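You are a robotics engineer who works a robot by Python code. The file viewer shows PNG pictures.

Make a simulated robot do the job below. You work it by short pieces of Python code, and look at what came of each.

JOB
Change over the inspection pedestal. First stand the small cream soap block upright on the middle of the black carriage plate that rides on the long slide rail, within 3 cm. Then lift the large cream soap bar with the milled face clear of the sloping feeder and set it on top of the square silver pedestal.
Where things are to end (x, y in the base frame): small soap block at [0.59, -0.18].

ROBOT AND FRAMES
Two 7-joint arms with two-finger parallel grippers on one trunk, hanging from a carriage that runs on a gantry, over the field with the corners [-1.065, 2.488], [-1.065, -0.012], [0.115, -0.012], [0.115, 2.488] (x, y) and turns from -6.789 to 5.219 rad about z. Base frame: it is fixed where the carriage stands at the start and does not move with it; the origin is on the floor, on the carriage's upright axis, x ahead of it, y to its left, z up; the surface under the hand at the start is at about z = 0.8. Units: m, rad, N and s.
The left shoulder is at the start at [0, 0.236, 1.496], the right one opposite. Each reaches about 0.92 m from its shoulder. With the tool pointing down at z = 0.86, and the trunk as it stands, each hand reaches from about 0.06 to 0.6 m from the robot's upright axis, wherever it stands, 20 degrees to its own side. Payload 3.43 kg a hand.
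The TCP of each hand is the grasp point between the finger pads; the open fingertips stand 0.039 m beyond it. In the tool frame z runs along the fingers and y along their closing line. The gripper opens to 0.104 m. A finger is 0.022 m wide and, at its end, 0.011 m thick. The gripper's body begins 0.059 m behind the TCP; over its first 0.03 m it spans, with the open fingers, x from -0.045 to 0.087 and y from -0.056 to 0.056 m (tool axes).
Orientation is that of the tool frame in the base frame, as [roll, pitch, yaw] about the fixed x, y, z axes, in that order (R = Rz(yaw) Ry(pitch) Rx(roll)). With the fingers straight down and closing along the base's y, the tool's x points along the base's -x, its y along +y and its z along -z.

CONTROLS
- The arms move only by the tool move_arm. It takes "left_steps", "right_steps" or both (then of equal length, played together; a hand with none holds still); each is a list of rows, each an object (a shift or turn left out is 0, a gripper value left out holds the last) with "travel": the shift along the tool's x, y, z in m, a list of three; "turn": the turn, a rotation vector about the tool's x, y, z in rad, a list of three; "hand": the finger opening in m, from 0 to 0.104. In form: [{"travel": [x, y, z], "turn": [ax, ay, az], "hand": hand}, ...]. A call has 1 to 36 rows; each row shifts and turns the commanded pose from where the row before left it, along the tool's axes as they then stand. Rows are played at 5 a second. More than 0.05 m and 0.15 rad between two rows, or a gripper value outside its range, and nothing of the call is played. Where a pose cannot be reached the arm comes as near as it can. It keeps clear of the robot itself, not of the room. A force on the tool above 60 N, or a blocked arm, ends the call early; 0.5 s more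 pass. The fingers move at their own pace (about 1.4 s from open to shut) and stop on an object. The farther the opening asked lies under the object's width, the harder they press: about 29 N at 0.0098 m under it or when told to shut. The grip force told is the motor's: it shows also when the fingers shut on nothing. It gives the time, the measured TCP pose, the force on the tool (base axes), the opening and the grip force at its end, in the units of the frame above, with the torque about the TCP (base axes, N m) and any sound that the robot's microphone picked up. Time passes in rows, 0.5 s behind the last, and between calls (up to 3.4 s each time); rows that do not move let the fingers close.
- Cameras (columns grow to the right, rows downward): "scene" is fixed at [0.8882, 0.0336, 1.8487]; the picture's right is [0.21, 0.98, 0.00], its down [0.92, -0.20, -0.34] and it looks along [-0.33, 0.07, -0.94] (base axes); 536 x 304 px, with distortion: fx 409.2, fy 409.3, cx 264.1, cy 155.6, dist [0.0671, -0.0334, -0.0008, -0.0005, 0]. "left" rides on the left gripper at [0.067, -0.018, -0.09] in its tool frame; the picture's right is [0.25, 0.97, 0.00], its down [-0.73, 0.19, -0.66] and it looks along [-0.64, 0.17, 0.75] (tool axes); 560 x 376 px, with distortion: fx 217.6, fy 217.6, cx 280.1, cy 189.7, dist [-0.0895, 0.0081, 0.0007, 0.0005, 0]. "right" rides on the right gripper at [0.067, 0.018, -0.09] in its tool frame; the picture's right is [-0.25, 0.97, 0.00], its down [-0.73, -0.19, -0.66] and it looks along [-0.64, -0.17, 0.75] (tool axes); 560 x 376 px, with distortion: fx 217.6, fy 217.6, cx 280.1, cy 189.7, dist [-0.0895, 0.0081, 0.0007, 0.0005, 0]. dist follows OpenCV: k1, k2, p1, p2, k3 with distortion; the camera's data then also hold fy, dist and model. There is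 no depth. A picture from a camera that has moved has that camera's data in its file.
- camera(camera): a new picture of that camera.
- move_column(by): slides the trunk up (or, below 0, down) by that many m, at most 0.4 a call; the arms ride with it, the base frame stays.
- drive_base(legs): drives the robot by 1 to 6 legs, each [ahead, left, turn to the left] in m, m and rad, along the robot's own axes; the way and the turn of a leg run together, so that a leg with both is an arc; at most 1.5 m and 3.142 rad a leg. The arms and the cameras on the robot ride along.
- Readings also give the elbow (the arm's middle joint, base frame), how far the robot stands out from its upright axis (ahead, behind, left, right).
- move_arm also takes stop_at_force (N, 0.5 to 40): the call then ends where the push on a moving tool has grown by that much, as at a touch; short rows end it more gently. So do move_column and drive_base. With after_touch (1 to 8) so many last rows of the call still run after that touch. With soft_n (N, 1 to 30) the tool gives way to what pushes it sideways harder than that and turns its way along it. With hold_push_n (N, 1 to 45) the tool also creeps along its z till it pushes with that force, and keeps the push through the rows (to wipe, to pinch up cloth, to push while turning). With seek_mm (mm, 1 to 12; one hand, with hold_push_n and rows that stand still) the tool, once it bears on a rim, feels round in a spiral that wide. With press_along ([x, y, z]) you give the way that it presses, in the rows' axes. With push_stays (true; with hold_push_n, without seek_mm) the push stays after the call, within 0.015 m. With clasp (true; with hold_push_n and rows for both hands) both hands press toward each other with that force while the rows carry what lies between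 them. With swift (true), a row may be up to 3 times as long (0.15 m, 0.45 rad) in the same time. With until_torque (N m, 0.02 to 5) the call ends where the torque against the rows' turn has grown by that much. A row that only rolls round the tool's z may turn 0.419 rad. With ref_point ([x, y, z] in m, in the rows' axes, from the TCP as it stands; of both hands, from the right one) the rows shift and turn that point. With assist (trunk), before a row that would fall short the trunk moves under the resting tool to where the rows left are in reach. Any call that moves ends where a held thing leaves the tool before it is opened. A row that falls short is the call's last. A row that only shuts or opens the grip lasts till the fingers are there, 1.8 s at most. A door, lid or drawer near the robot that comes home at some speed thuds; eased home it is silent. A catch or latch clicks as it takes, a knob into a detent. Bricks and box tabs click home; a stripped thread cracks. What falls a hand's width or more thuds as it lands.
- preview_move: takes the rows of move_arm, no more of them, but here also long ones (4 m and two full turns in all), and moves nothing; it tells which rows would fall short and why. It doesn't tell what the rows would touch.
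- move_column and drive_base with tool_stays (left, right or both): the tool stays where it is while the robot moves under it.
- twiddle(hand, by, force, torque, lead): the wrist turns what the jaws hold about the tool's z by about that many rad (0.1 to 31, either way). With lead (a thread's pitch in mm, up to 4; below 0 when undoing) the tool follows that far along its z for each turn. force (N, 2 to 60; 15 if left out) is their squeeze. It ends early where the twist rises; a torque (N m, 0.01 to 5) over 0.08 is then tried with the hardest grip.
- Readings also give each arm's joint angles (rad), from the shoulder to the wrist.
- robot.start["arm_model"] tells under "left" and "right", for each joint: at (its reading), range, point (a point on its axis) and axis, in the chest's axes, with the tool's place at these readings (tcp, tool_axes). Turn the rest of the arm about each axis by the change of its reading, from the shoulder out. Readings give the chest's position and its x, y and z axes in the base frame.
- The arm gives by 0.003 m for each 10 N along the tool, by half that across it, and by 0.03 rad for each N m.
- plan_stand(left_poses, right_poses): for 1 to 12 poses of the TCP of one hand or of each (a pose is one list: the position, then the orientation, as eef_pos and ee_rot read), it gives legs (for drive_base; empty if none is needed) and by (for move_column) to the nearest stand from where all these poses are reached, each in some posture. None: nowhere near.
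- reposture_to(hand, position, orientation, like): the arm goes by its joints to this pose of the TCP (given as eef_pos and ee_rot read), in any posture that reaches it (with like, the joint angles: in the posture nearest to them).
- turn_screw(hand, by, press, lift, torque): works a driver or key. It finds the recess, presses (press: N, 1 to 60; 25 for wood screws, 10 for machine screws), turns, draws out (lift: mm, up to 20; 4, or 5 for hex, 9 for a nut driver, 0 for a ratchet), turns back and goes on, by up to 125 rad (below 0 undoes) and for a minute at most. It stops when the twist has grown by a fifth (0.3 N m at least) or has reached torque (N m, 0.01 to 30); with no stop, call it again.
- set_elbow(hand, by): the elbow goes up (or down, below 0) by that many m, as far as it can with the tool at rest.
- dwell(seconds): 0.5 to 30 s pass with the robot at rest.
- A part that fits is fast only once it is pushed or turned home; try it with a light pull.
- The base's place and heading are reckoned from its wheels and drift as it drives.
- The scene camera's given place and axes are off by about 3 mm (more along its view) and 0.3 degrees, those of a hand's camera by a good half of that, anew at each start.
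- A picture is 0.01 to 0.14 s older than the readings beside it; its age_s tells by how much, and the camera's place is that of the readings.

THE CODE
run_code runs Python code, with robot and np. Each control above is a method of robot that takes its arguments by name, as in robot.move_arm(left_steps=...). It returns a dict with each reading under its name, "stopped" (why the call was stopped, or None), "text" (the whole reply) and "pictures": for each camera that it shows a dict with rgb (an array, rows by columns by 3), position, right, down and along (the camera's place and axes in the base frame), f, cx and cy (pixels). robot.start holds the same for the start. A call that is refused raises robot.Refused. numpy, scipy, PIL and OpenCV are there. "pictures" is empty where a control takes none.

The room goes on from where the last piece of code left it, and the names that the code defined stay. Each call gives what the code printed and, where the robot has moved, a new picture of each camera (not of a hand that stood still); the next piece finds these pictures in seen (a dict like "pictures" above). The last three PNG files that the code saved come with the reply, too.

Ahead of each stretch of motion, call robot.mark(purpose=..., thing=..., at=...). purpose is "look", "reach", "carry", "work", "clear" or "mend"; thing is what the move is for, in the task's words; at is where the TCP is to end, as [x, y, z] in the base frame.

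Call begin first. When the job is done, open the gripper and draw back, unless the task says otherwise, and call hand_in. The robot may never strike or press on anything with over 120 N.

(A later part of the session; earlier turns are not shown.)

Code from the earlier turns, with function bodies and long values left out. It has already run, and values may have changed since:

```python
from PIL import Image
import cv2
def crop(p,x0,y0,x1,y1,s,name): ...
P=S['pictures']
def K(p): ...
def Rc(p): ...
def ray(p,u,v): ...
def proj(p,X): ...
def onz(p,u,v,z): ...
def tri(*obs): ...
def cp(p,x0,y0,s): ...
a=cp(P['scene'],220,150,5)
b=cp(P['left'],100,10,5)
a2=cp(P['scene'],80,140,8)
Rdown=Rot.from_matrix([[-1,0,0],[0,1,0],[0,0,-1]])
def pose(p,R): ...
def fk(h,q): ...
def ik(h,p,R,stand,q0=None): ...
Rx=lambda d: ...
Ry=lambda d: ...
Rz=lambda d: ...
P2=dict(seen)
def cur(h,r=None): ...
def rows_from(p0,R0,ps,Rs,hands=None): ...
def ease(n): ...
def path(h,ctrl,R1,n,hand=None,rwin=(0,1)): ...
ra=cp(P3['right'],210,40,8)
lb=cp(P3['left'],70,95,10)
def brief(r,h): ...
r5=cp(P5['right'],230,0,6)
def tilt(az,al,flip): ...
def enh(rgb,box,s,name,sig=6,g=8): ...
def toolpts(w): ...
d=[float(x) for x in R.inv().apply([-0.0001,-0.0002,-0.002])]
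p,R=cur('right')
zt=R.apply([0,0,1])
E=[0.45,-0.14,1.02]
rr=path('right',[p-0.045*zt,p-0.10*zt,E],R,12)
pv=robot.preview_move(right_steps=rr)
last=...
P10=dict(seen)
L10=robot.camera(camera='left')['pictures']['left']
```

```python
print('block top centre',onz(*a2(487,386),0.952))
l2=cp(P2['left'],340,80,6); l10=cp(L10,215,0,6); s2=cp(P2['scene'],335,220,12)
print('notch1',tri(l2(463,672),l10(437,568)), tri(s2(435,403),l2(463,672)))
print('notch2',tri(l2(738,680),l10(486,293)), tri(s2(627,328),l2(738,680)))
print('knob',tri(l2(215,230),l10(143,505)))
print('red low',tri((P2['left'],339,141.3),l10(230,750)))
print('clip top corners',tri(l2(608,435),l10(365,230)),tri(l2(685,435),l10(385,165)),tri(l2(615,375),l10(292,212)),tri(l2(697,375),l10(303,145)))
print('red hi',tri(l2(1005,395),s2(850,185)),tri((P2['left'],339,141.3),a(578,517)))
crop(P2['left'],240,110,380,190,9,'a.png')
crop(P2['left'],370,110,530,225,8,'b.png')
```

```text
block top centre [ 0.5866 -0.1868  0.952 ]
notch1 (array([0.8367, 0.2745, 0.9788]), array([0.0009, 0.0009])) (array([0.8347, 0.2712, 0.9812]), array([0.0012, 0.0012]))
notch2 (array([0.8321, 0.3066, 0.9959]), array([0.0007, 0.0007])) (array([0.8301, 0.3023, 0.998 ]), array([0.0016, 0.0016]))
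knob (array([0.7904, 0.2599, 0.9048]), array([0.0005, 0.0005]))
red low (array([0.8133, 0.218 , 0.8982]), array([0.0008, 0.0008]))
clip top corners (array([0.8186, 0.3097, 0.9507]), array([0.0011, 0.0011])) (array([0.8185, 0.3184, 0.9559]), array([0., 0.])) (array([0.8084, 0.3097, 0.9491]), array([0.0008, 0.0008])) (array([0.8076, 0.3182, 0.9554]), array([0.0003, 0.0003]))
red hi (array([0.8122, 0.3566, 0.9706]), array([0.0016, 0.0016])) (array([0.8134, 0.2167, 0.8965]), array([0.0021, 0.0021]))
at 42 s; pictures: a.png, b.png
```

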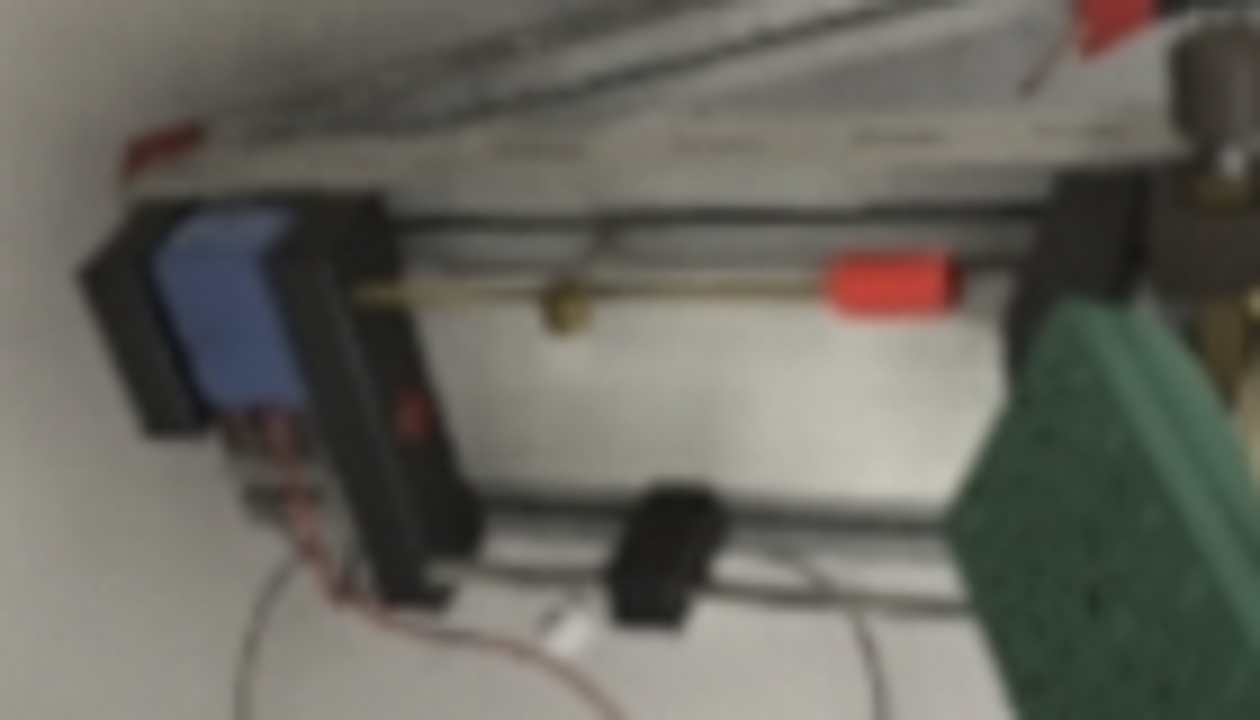

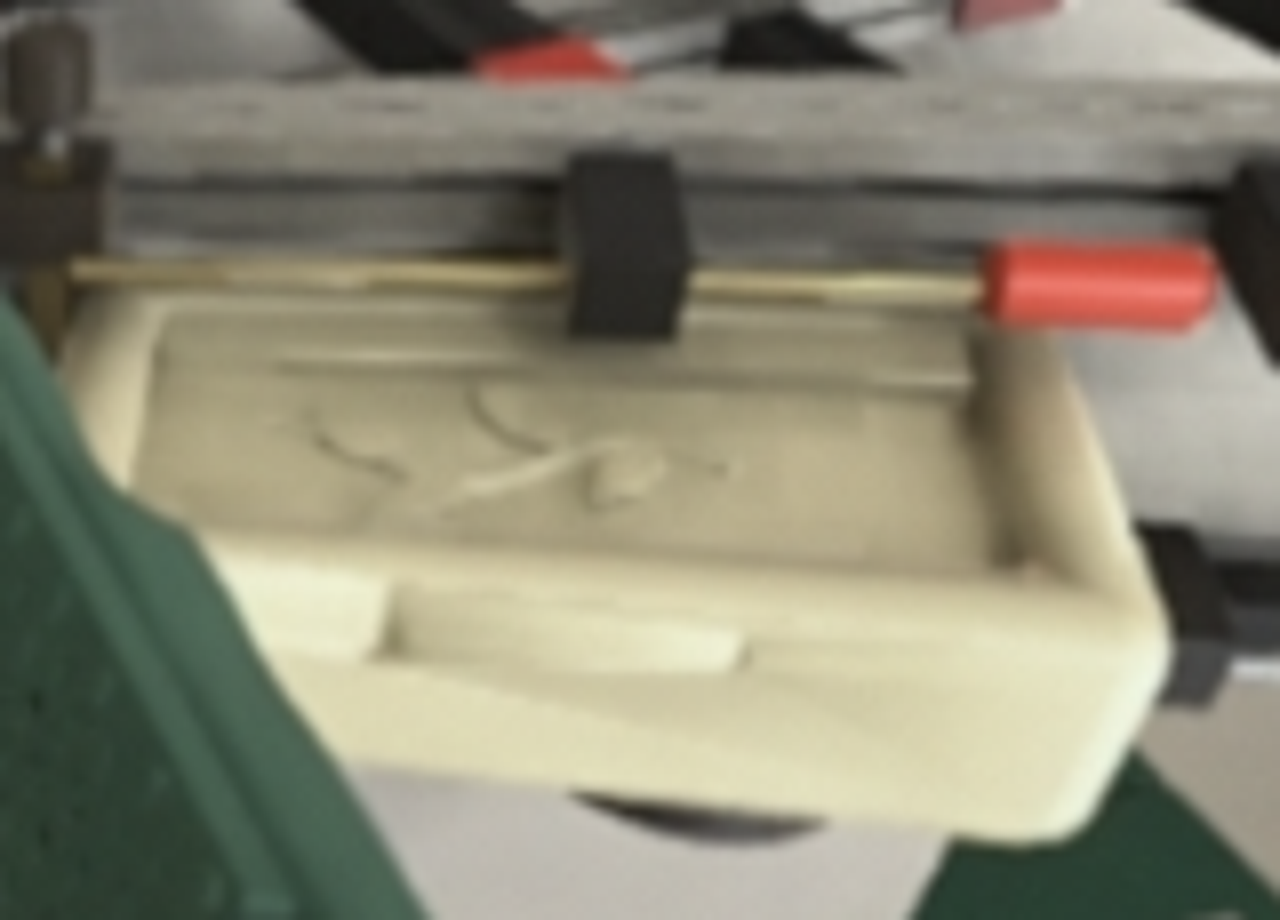

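```python
def onx(p,u_,v_,x):
    o,d=ray(p,u_,v_);return o+d*(x-o[0])/d[0]
la=cp(P2['left'],240,110,9); lb2=cp(P2['left'],370,110,8)
pp=np.array([onx(*o,0.813) for o in (la(380,293),la(890,285),lb2(100,270),lb2(1100,283))]);print(pp,np.degrees(np.arctan(np.polyfit(pp[:,1],pp[:,2],1)[0])))
pp=np.array([onx(*o,0.813) for o in (b(385,803),b(523,877),b(829,1057),b(1045,1170))]);print(pp,np.degrees(np.arctan(np.polyfit(pp[:,1],pp[:,2],1)[0])))
def overlay(p,box,s,cen,R,half,name):
    x0,y0,x1,y1=box;im=np.array(Image.fromarray(p['rgb']).crop(box).resize(((x1-x0)*s,(y1-y0)*s),Image.BICUBIC))
    import itertools
    cs=list(itertools.product((-1,1),repeat=3))
    for c1 in cs:
        for c2_ in cs:
            if sum(i!=j for i,j in zip(c1,c2_))==1 and c1<c2_:
                X=cen+R.apply(np.linspace(np.array(c1)*half,np.array(c2_)*half,12))
                uv=(proj(p,X)-[x0,y0]+.5)*s-.5
                cv2.polylines(im,[uv.round().astype(np.int32)],False,(0,0,255),1)
    Image.fromarray(im).save(name)
RS=Rx(27.5);half=np.array([0.018,0.06,0.036]);top=np.array([0.842,0.291,0.9895]);cen=top-RS.apply([0,0,half[2]]);print(cen)
overlay(P2['left'],(370,110,530,225),7,cen,RS,half,'a.png')
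overlay(L10,(215,0,385,190),5,cen,RS,half,'b.png')
overlay(P['left'],(190,175,290,260),10,cen-[0.001,0.004,0],RS,half,'c.png')
```

```text
[[0.813  0.1482 0.8644]
 [0.813  0.218  0.8973]
 [0.813  0.2604 0.9224]
 [0.813  0.3604 0.9685]] 26.29103853324162
[[0.813  0.1452 0.8674]
 [0.813  0.2156 0.8983]
 [0.813  0.3557 0.9693]
 [0.813  0.444  1.0081]] 25.52211098752991
[0.842  0.3076 0.9576]
at 42 s; pictures: a.png, b.png, c.png
```

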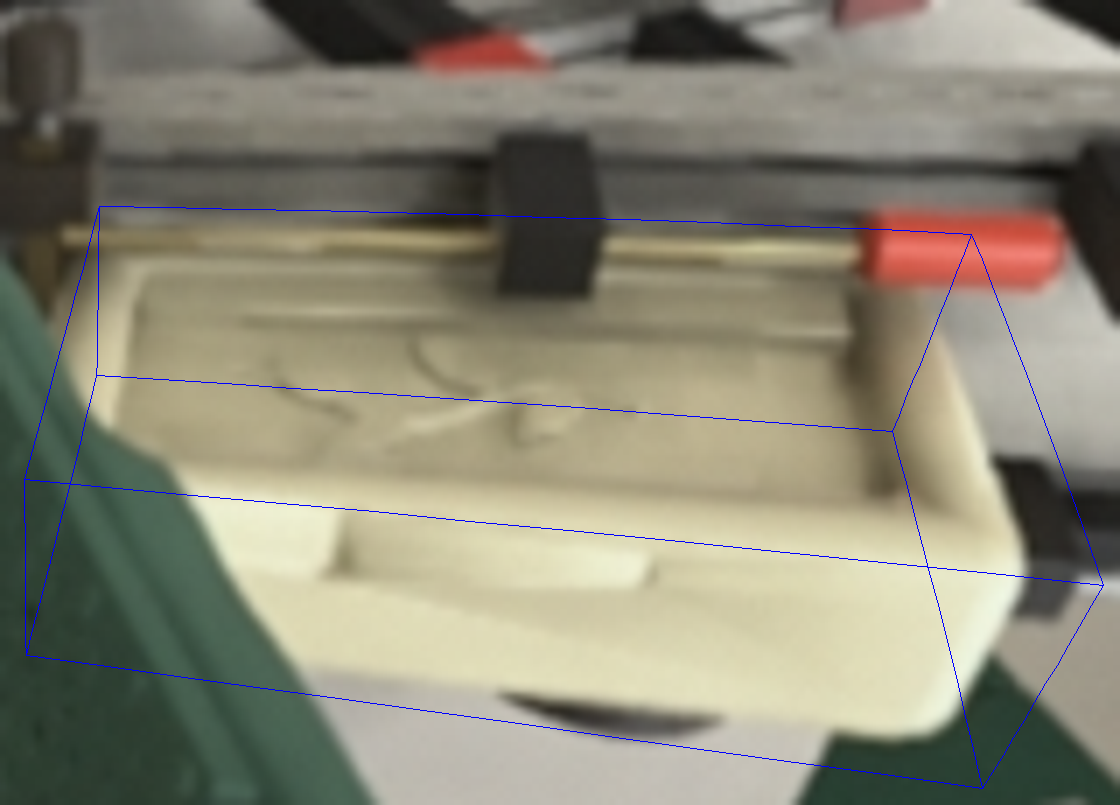

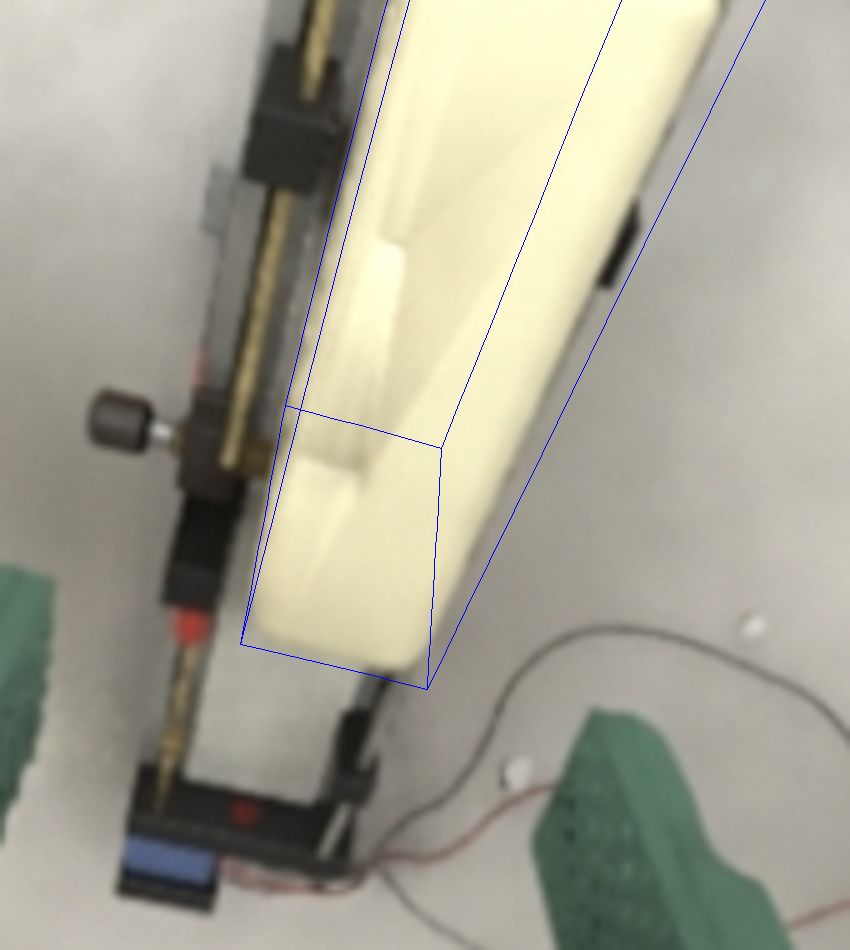

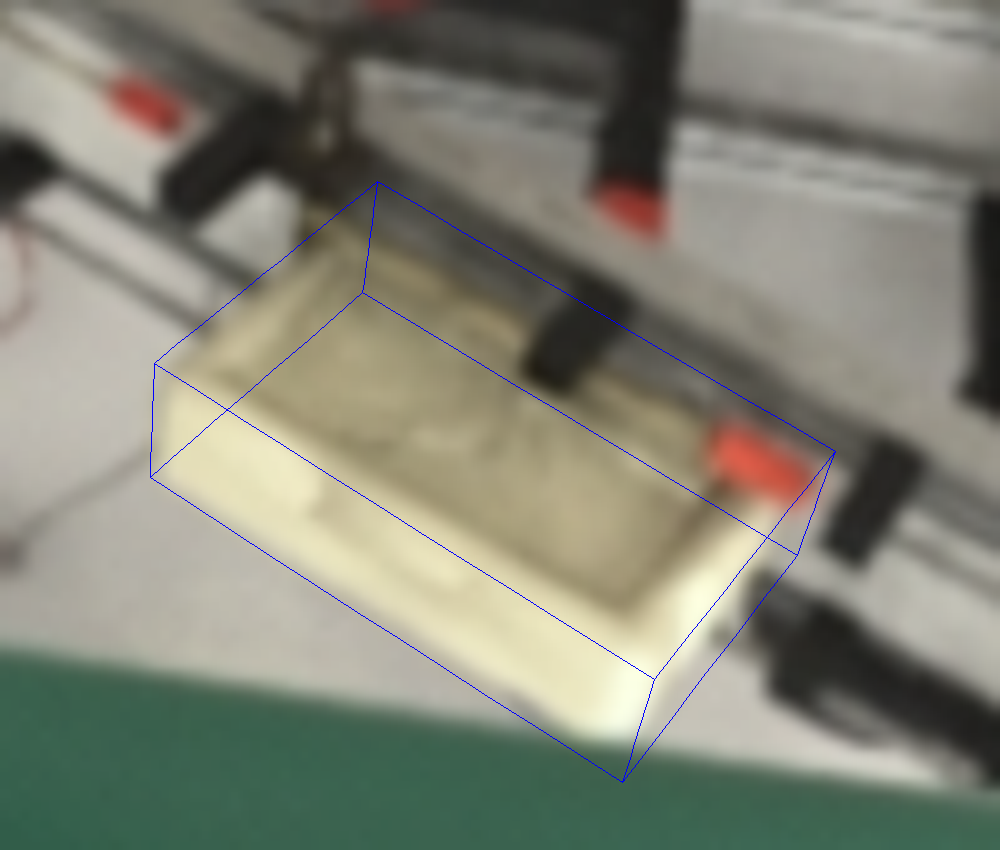

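```python
SL=25.5
RS=Rx(SL);n=RS.apply([0,0,1]);top=np.array([0.8415,0.290,0.987]);half=np.array([0.017,0.0575,0.032]);cen=top-n*half[2]
RL=RS*Rz(-90)*Rdown
GL=top+n*0.008
rl=path('left',[top+n*0.068,top+n*0.05],RL,6,hand=0.065)
print(path.ps)
pv=robot.preview_move(left_steps=rl+[{'travel':[0,0,0.045]}]);print(pv['text'])
if 'every row' in pv['text']:
    robot.mark(purpose="reach",thing="large cream soap bar",at=[float(x) for x in GL])
    last=robot.move_arm(left_steps=rl);brief(last,'left')
    L11=robot.camera(camera='left')['pictures']['left']
    overlay(L11,(200,0,400,220),5,cen,RS,half,'b.png')
    overlay(P2['left'],(370,110,530,225),7,cen,RS,half,'a.png')
```

```text
left max step 0.0083 0.076
[[0.8358 0.2515 1.0597]
 [0.8378 0.2553 1.0546]
 [0.8398 0.2598 1.0479]
 [0.841  0.2639 1.0409]
 [0.8414 0.267  1.0351]
 [0.8415 0.2685 1.0321]]
every row is in reach
{'stopped': None, 'time': 43.7, 'left_eef_pos': [0.8441, 0.2683, 1.0323], 'left_ee_rot': [3.135, -0.446, 1.576], 'left_force': [0.0, 0.4, -0.1], 'left_moment': [-0.02, -0.01, 0.0], 'left_gripper_width': 0.0647, 'left_finger_force': 0.0, 'left_elbow': [0.4838, 0.2954, 1.1904]}
at 44 s; pictures: scene, left, b.png, a.png
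```

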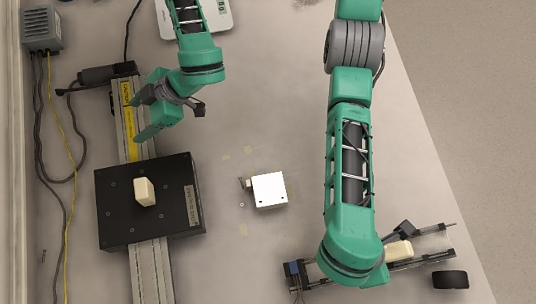

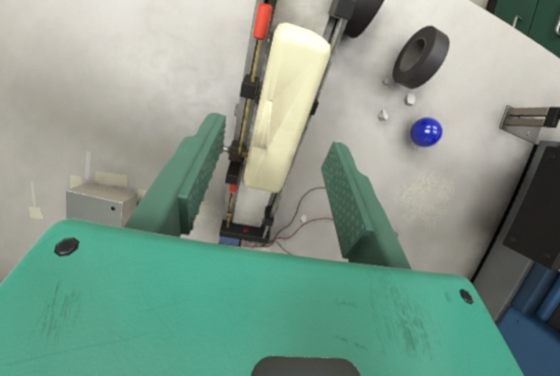

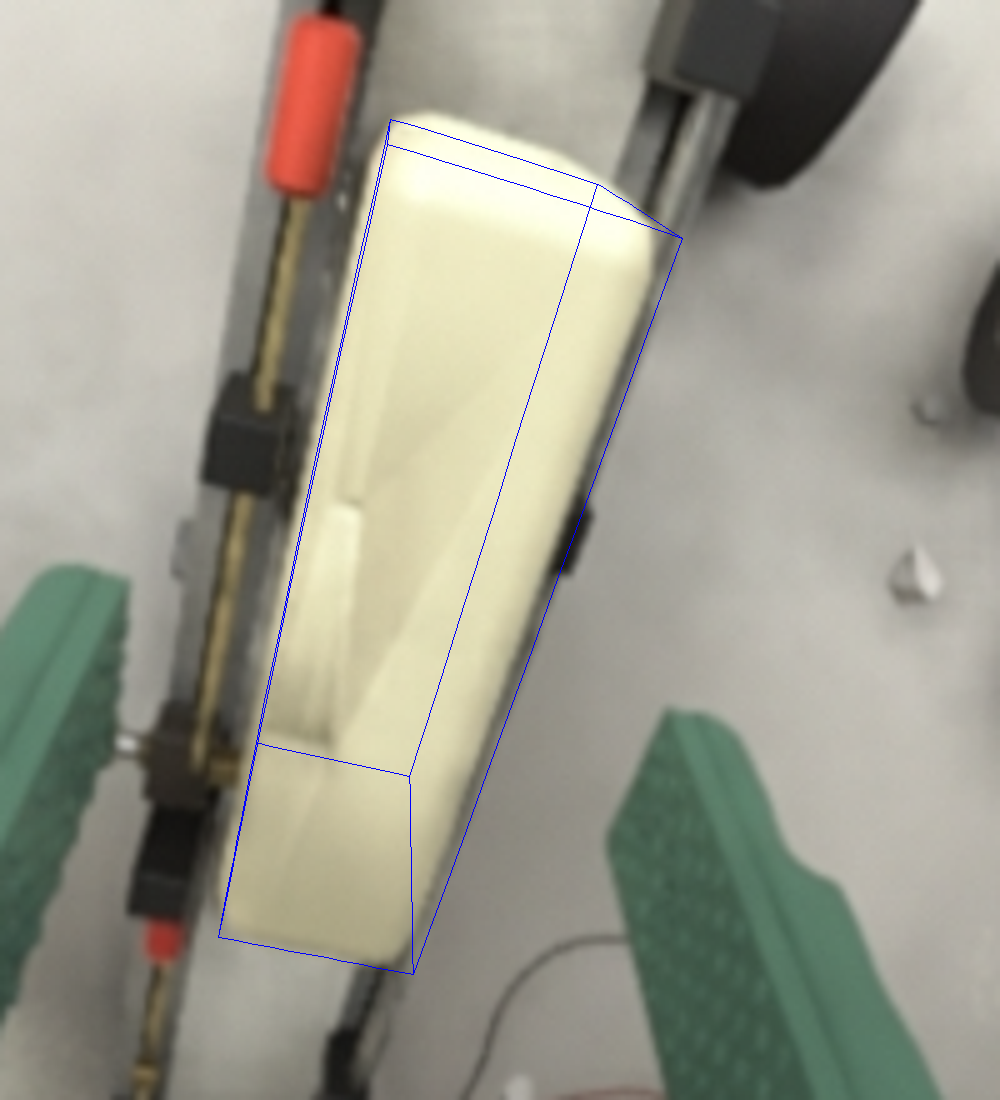

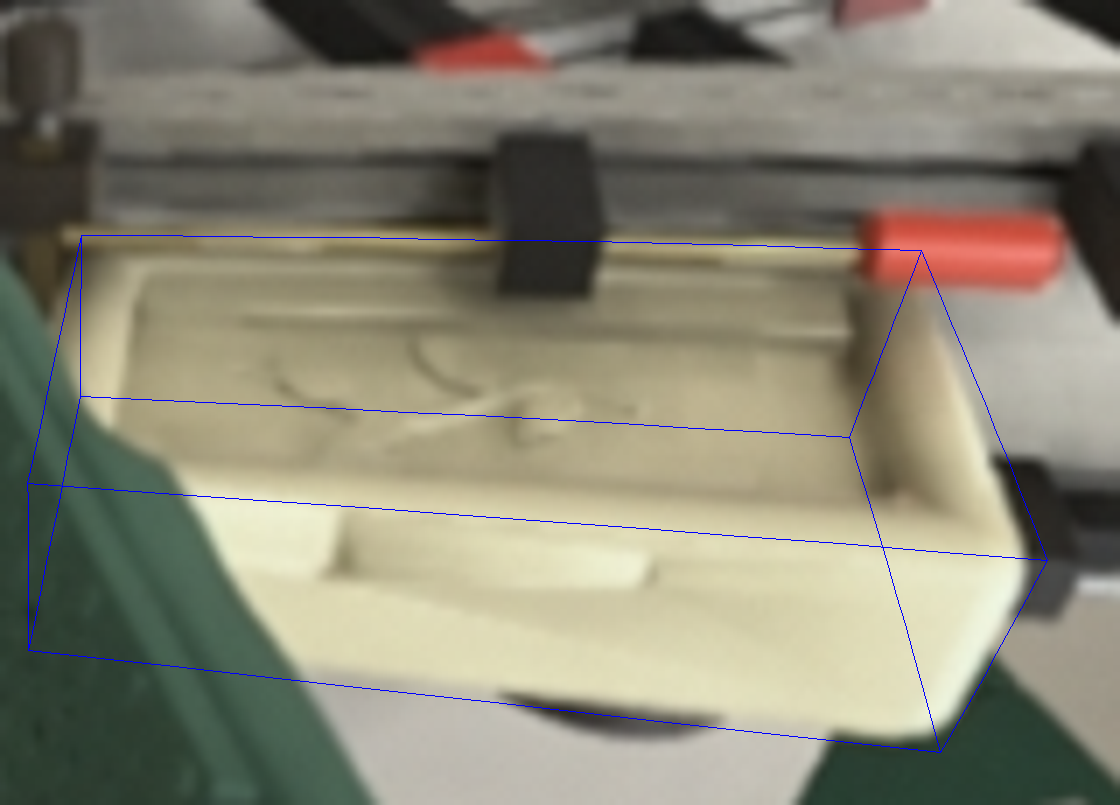

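```python
top=np.array([0.8405,0.2905,0.987]);GL=top+n*0.0055
robot.mark(purpose="reach",thing="large cream soap bar",at=[float(x) for x in GL])
rl=path('left',[GL],RL,6)
last=robot.move_arm(left_steps=rl,stop_at_force=5);brief(last,'left')
if last['stopped'] is None:
    last=robot.move_arm(left_steps=[{'hand':0.015},{}]);brief(last,'left')
```

```text
left max step 0.0102 0.001
{'stopped': None, 'time': 45.9, 'left_eef_pos': [0.8384, 0.2876, 0.9913], 'left_ee_rot': [-3.138, -0.446, 1.564], 'left_force': [0.0, -0.2, -0.8], 'left_moment': [-0.01, 0.0, 0.01], 'left_gripper_width': 0.0647, 'left_finger_force': 0.0, 'left_elbow': [0.4728, 0.3032, 1.1713]}
{'stopped': None, 'time': 47.5, 'left_eef_pos': [0.84, 0.2882, 0.991], 'left_ee_rot': [3.141, -0.447, 1.566], 'left_force': [3.0, -0.4, 0.3], 'left_mean force': [1.27, 0.05, 0.01], 'left_moment': [0.04, -0.07, -0.04], 'left_gripper_width': 0.0342, 'left_finger_force': 28.7, 'left_elbow': [0.4728, 0.3032, 1.1713]}
at 48 s; pictures: scene, left
```

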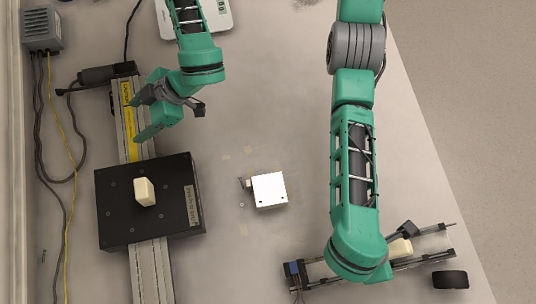

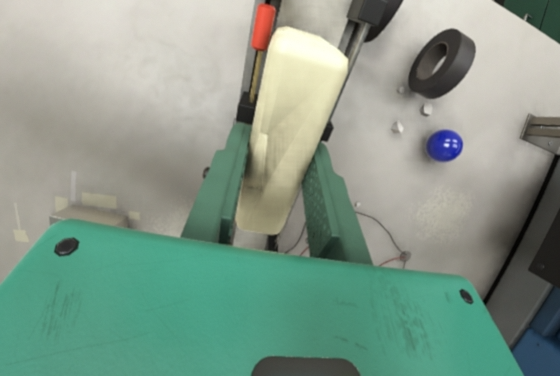

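```python
L12=seen['left'];pgL,RgL=cur('left')
cenb=np.array([0.841,0.2905,0.987])-n*half[2]
cbL=RgL.inv().apply(cenb-pgL);RbL=RgL.inv()*RS;print(cbL)
RPL=RS.inv()*RgL
TPL=np.array([0.622,0.111,0.842+half[2]])-RPL.apply(cbL);print(TPL)
robot.mark(purpose="carry",thing="large cream soap bar",at=[float(x) for x in TPL])
rl=path('left',[pgL+n*0.05+[0.001,0,0]],RgL,6)
last=robot.move_arm(left_steps=rl,stop_at_force=12);brief(last,'left')
```

```text
[0.0003 0.0009 0.0366]
[0.621  0.1106 0.9106]
left max step 0.0114 0.0
{'stopped': None, 'time': 50.0, 'left_eef_pos': [0.8401, 0.2669, 1.0355], 'left_ee_rot': [-3.138, -0.445, 1.563], 'left_force': [-0.1, 0.5, -1.5], 'left_moment': [-0.05, -0.04, -0.02], 'left_gripper_width': 0.0342, 'left_finger_force': 29.1, 'left_elbow': [0.4824, 0.2916, 1.1896]}
at 50 s; pictures: scene, left
```

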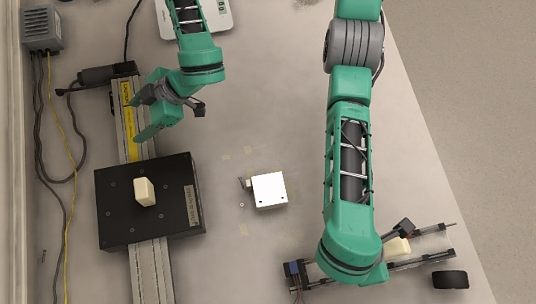

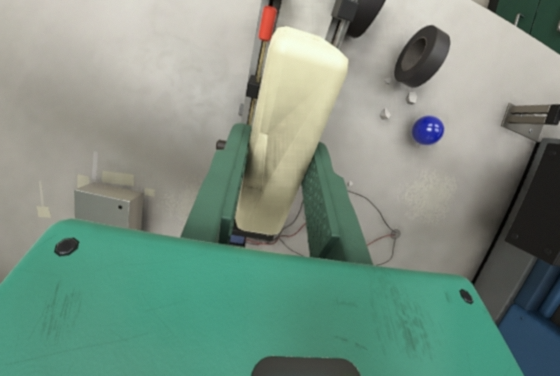

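```python
rl=path('left',[[0.80,0.23,1.045],TPL+[0,0,0.085],TPL+[0,0,0.016]],RPL,17,rwin=(0.25,0.85))
import itertools
cornL=np.array([cbL+RbL.apply(np.array(s_)*half) for s_ in itertools.product((-1,1),repeat=3)])
for p,R in zip(path.ps,path.Rs):
    B=p+R.apply(cornL);print(p,B[:,0].max().round(3),((B-[0,0.314,0.953])@n).min().round(3),B[:,2].min().round(3))
pv=robot.preview_move(left_steps=rl);print(pv['text'])
if 'every row' in pv['text']:
    last=robot.move_arm(left_steps=rl);brief(last,'left')
```

```text
left max step 0.0207 0.048
[0.834  0.2614 1.0367] 0.852 0.029 0.95
[0.8215 0.2507 1.038 ] 0.84 0.035 0.951
[0.8053 0.2378 1.0379] 0.823 0.041 0.951
[0.7889 0.2253 1.0366] 0.807 0.045 0.95
[0.7724 0.2131 1.0343] 0.791 0.047 0.948
[0.7557 0.2012 1.0312] 0.774 0.047 0.946
[0.739  0.1896 1.0276] 0.757 0.046 0.944
[0.7222 0.1782 1.0234] 0.74 0.045 0.942
[0.7055 0.167  1.0189] 0.724 0.044 0.939
[0.6889 0.1559 1.0132] 0.707 0.041 0.935
[0.6728 0.1452 1.006 ] 0.691 0.038 0.93
[0.6575 0.135  0.9966] 0.675 0.032 0.923
[0.6435 0.1256 0.9846] 0.661 0.024 0.914
[0.6319 0.1179 0.9694] 0.65 0.012 0.901
[0.6242 0.1128 0.951 ] 0.642 -0.002 0.882
[0.6213 0.1109 0.9349] 0.639 -0.016 0.866
[0.621  0.1106 0.9266] 0.639 -0.023 0.858
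every row is in reach
{'stopped': None, 'time': 53.9, 'left_eef_pos': [0.6226, 0.11, 0.9274], 'left_ee_rot': [-3.141, -0.005, 1.572], 'left_force': [-0.8, 0.7, -2.1], 'left_moment': [-0.01, -0.01, -0.01], 'left_gripper_width': 0.0342, 'left_finger_force': 29.0, 'left_elbow': [0.315, 0.3196, 1.0734]}
at 54 s; pictures: scene, left
```

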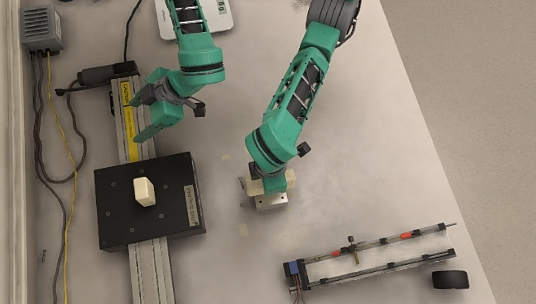

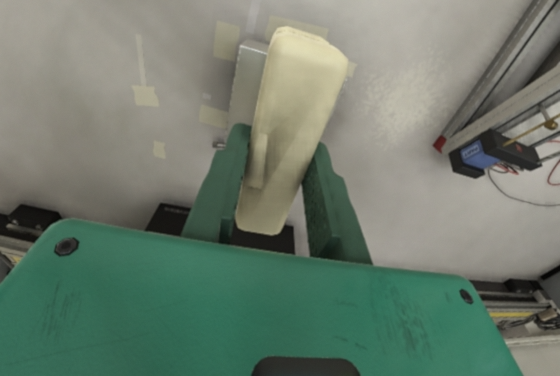

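```python
L13=seen['left']
for A_,B_ in [((988,252),(158,355)),((1053,238),(238,340)),((1050,362),(283,488)),((985,375),(203,505)),((1088,207),(255,297)),((1060,670),(435,865))]: print(tri(r5(*A_),ra(*B_)))
print(onz(L13,240,43,0.842))
p,R=cur('left');print(p+R.apply(cbL))
crop(L13,190,10,370,250,4,'a.png')
```

```text
(array([0.5855, 0.0569, 0.8364]), array([0., 0.]))
(array([0.5861, 0.0676, 0.8371]), array([0.0004, 0.0004]))
(array([0.6052, 0.0668, 0.8384]), array([0.0001, 0.0001]))
(array([0.6047, 0.0556, 0.8379]), array([0.0001, 0.0001]))
(array([0.5817, 0.0721, 0.8398]), array([0., 0.]))
(array([0.6626, 0.0696, 0.8416]), array([0.0004, 0.0004]))
[0.5802 0.1541 0.842 ]
[0.6235 0.1105 0.8908]
at 54 s; pictures: a.png
```

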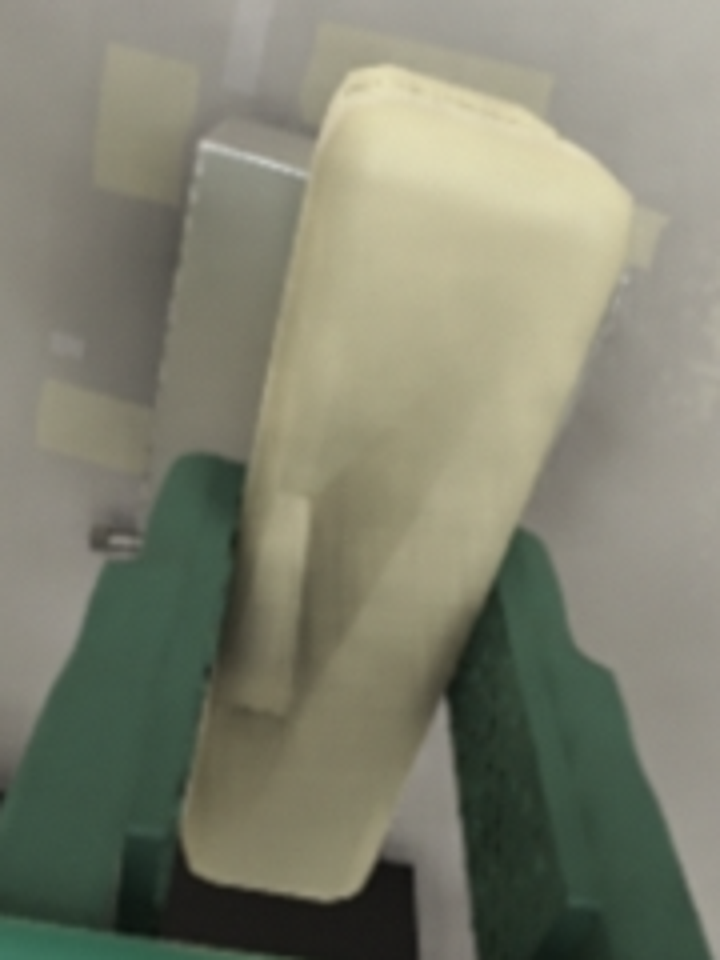

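```python
d=[float(x) for x in R.inv().apply([-0.0001,0.0001,-0.002])]
last=robot.move_arm(left_steps=[{'travel':d}]*13,stop_at_force=4);brief(last,'left')
```

```text
{'stopped': "stopped in row 10 (left hand): the force on the tool changed by as much as was asked; the commanded pose now lies on the row's line, as far along as the tool got", 'time': 56.4, 'left_eef_pos': [0.6196, 0.1115, 0.911], 'left_ee_rot': [-3.141, -0.005, 1.572], 'left_force': [-0.6, -0.5, -2.4], 'left_moment': [-0.04, 0.0, 0.01], 'left_gripper_width': 0.0342, 'left_finger_force': 29.6, 'left_elbow': [0.3099, 0.3189, 1.0711]}
stopped in row 10 (left hand): the force on the tool changed by as much as was asked; the commanded pose now lies on the row's line, as far along as the tool got
at 56 s; pictures: scene, left
```

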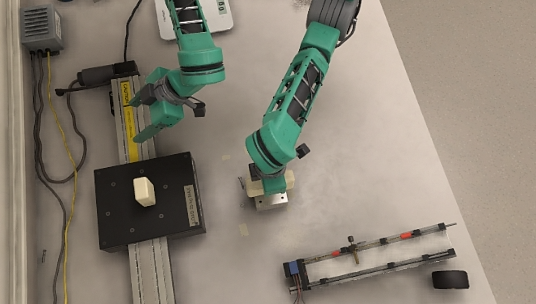

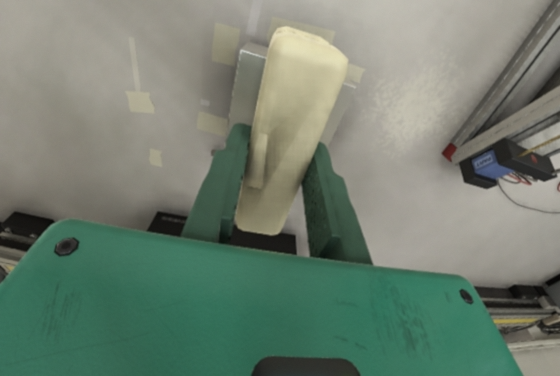

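```python
L14=seen['left']
r=robot.dwell(seconds=0.6);brief(r,'left')
print(onz(L14,240,48,0.842),tri((L14,240,48),lb(290,270)))
crop(L14,190,10,370,250,4,'a.png')
```

```text
{'stopped': None, 'time': 57.0, 'left_eef_pos': [0.6196, 0.1114, 0.911], 'left_ee_rot': [-3.141, -0.005, 1.572], 'left_force': [0.3, -0.9, -2.1], 'left_mean force': [-0.52, 0.02, -2.06], 'left_moment': [-0.03, -0.02, 0.01], 'left_gripper_width': 0.0342, 'left_finger_force': 28.7, 'left_elbow': [0.3099, 0.3189, 1.0711]}
[0.5809 0.1533 0.842 ] (array([0.5808, 0.1531, 0.8413]), array([0., 0.]))
at 57 s; pictures: scene, a.png
```

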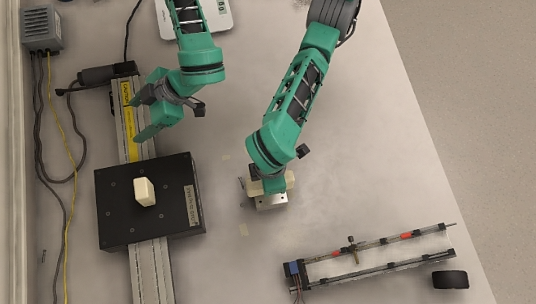

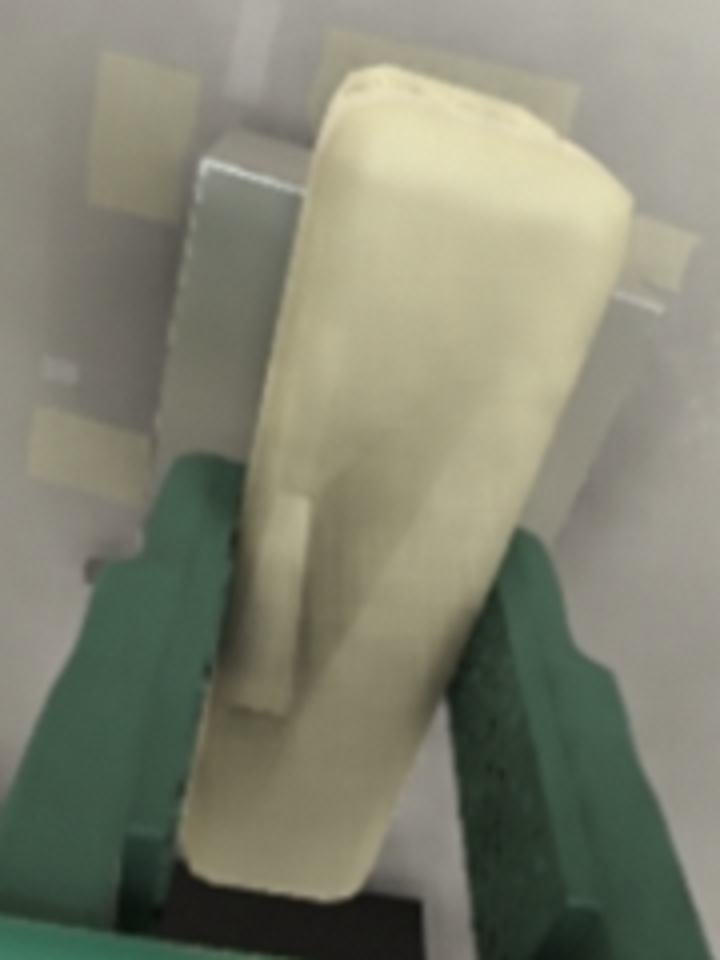

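```python
last=robot.move_arm(left_steps=[{'travel':[0,0,0.0005]}]*3+[{},{},{}]);brief(last,'left')
```

```text
{'stopped': None, 'time': 58.3, 'left_eef_pos': [0.6208, 0.1104, 0.9107], 'left_ee_rot': [-3.141, 0.003, 1.573], 'left_force': [-0.6, 0.2, 3.0], 'left_mean force': [-0.25, 1.11, 1.85], 'left_moment': [-0.11, 0.03, -0.04], 'left_gripper_width': 0.0342, 'left_finger_force': 28.8, 'left_elbow': [0.3109, 0.3221, 1.0701]}
at 58 s; pictures: scene
```

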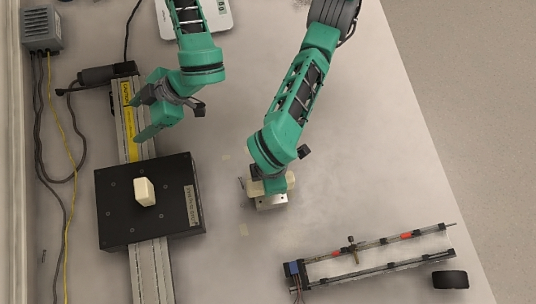

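```python
p,R=cur('left');E=[0.59,0.20,1.03]
rl=path('left',[p+[0,0,0.05],p+[0,0,0.10],E],R,10)
pv=robot.preview_move(left_steps=rl);print(pv['text'])
if 'every row' in pv['text']:
    robot.mark(purpose="clear",thing="large cream soap bar",at=E)
    last=robot.move_arm(left_steps=[{'hand':0.07}]+rl);brief(last,'left')
    F=robot.camera(camera='scene')['pictures']['scene']
    crop(F,80,130,480,304,3,'a.png');crop(P['scene'],80,130,480,304,3,'b.png')
```

```text
left max step 0.0219 0.0
every row is in reach
{'stopped': None, 'time': 62.0, 'left_eef_pos': [0.5895, 0.1993, 1.0309], 'left_ee_rot': [3.141, -0.002, 1.573], 'left_force': [-0.7, 0.4, -0.8], 'left_moment': [0.01, -0.02, -0.01], 'left_gripper_width': 0.0696, 'left_finger_force': 0.0, 'left_elbow': [0.2745, 0.3551, 1.1052]}
at 62 s; pictures: scene, left, a.png, b.png
```

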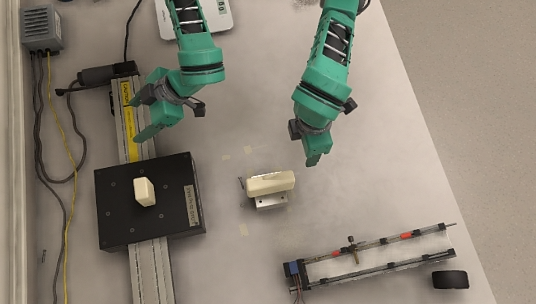

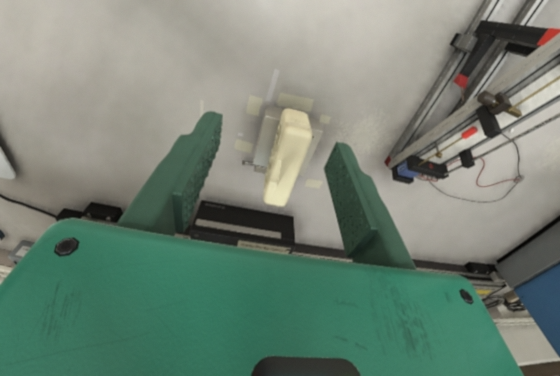

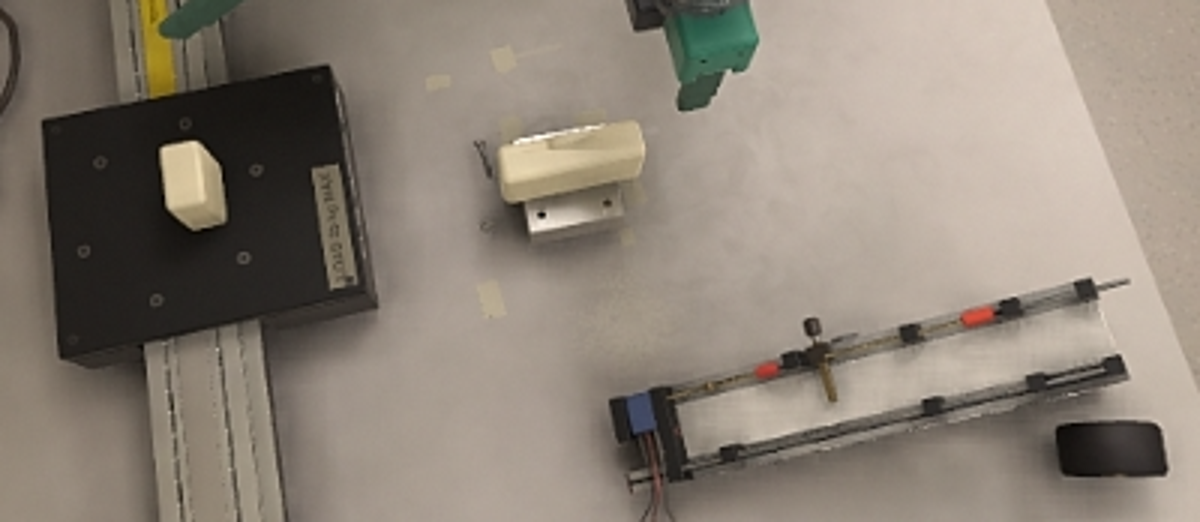

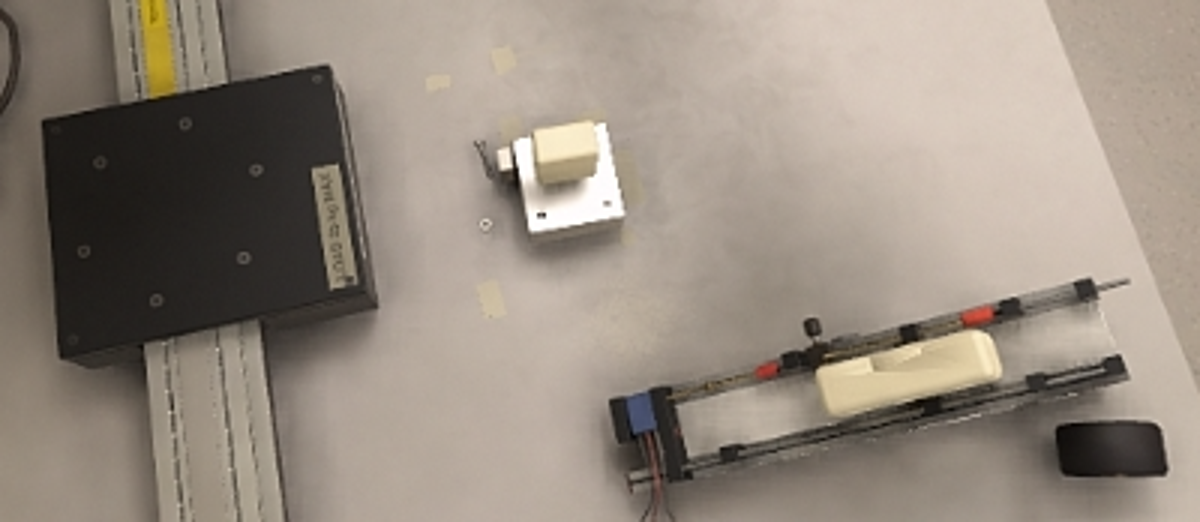

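Request:
hand_in()

```text
Handed in.
```

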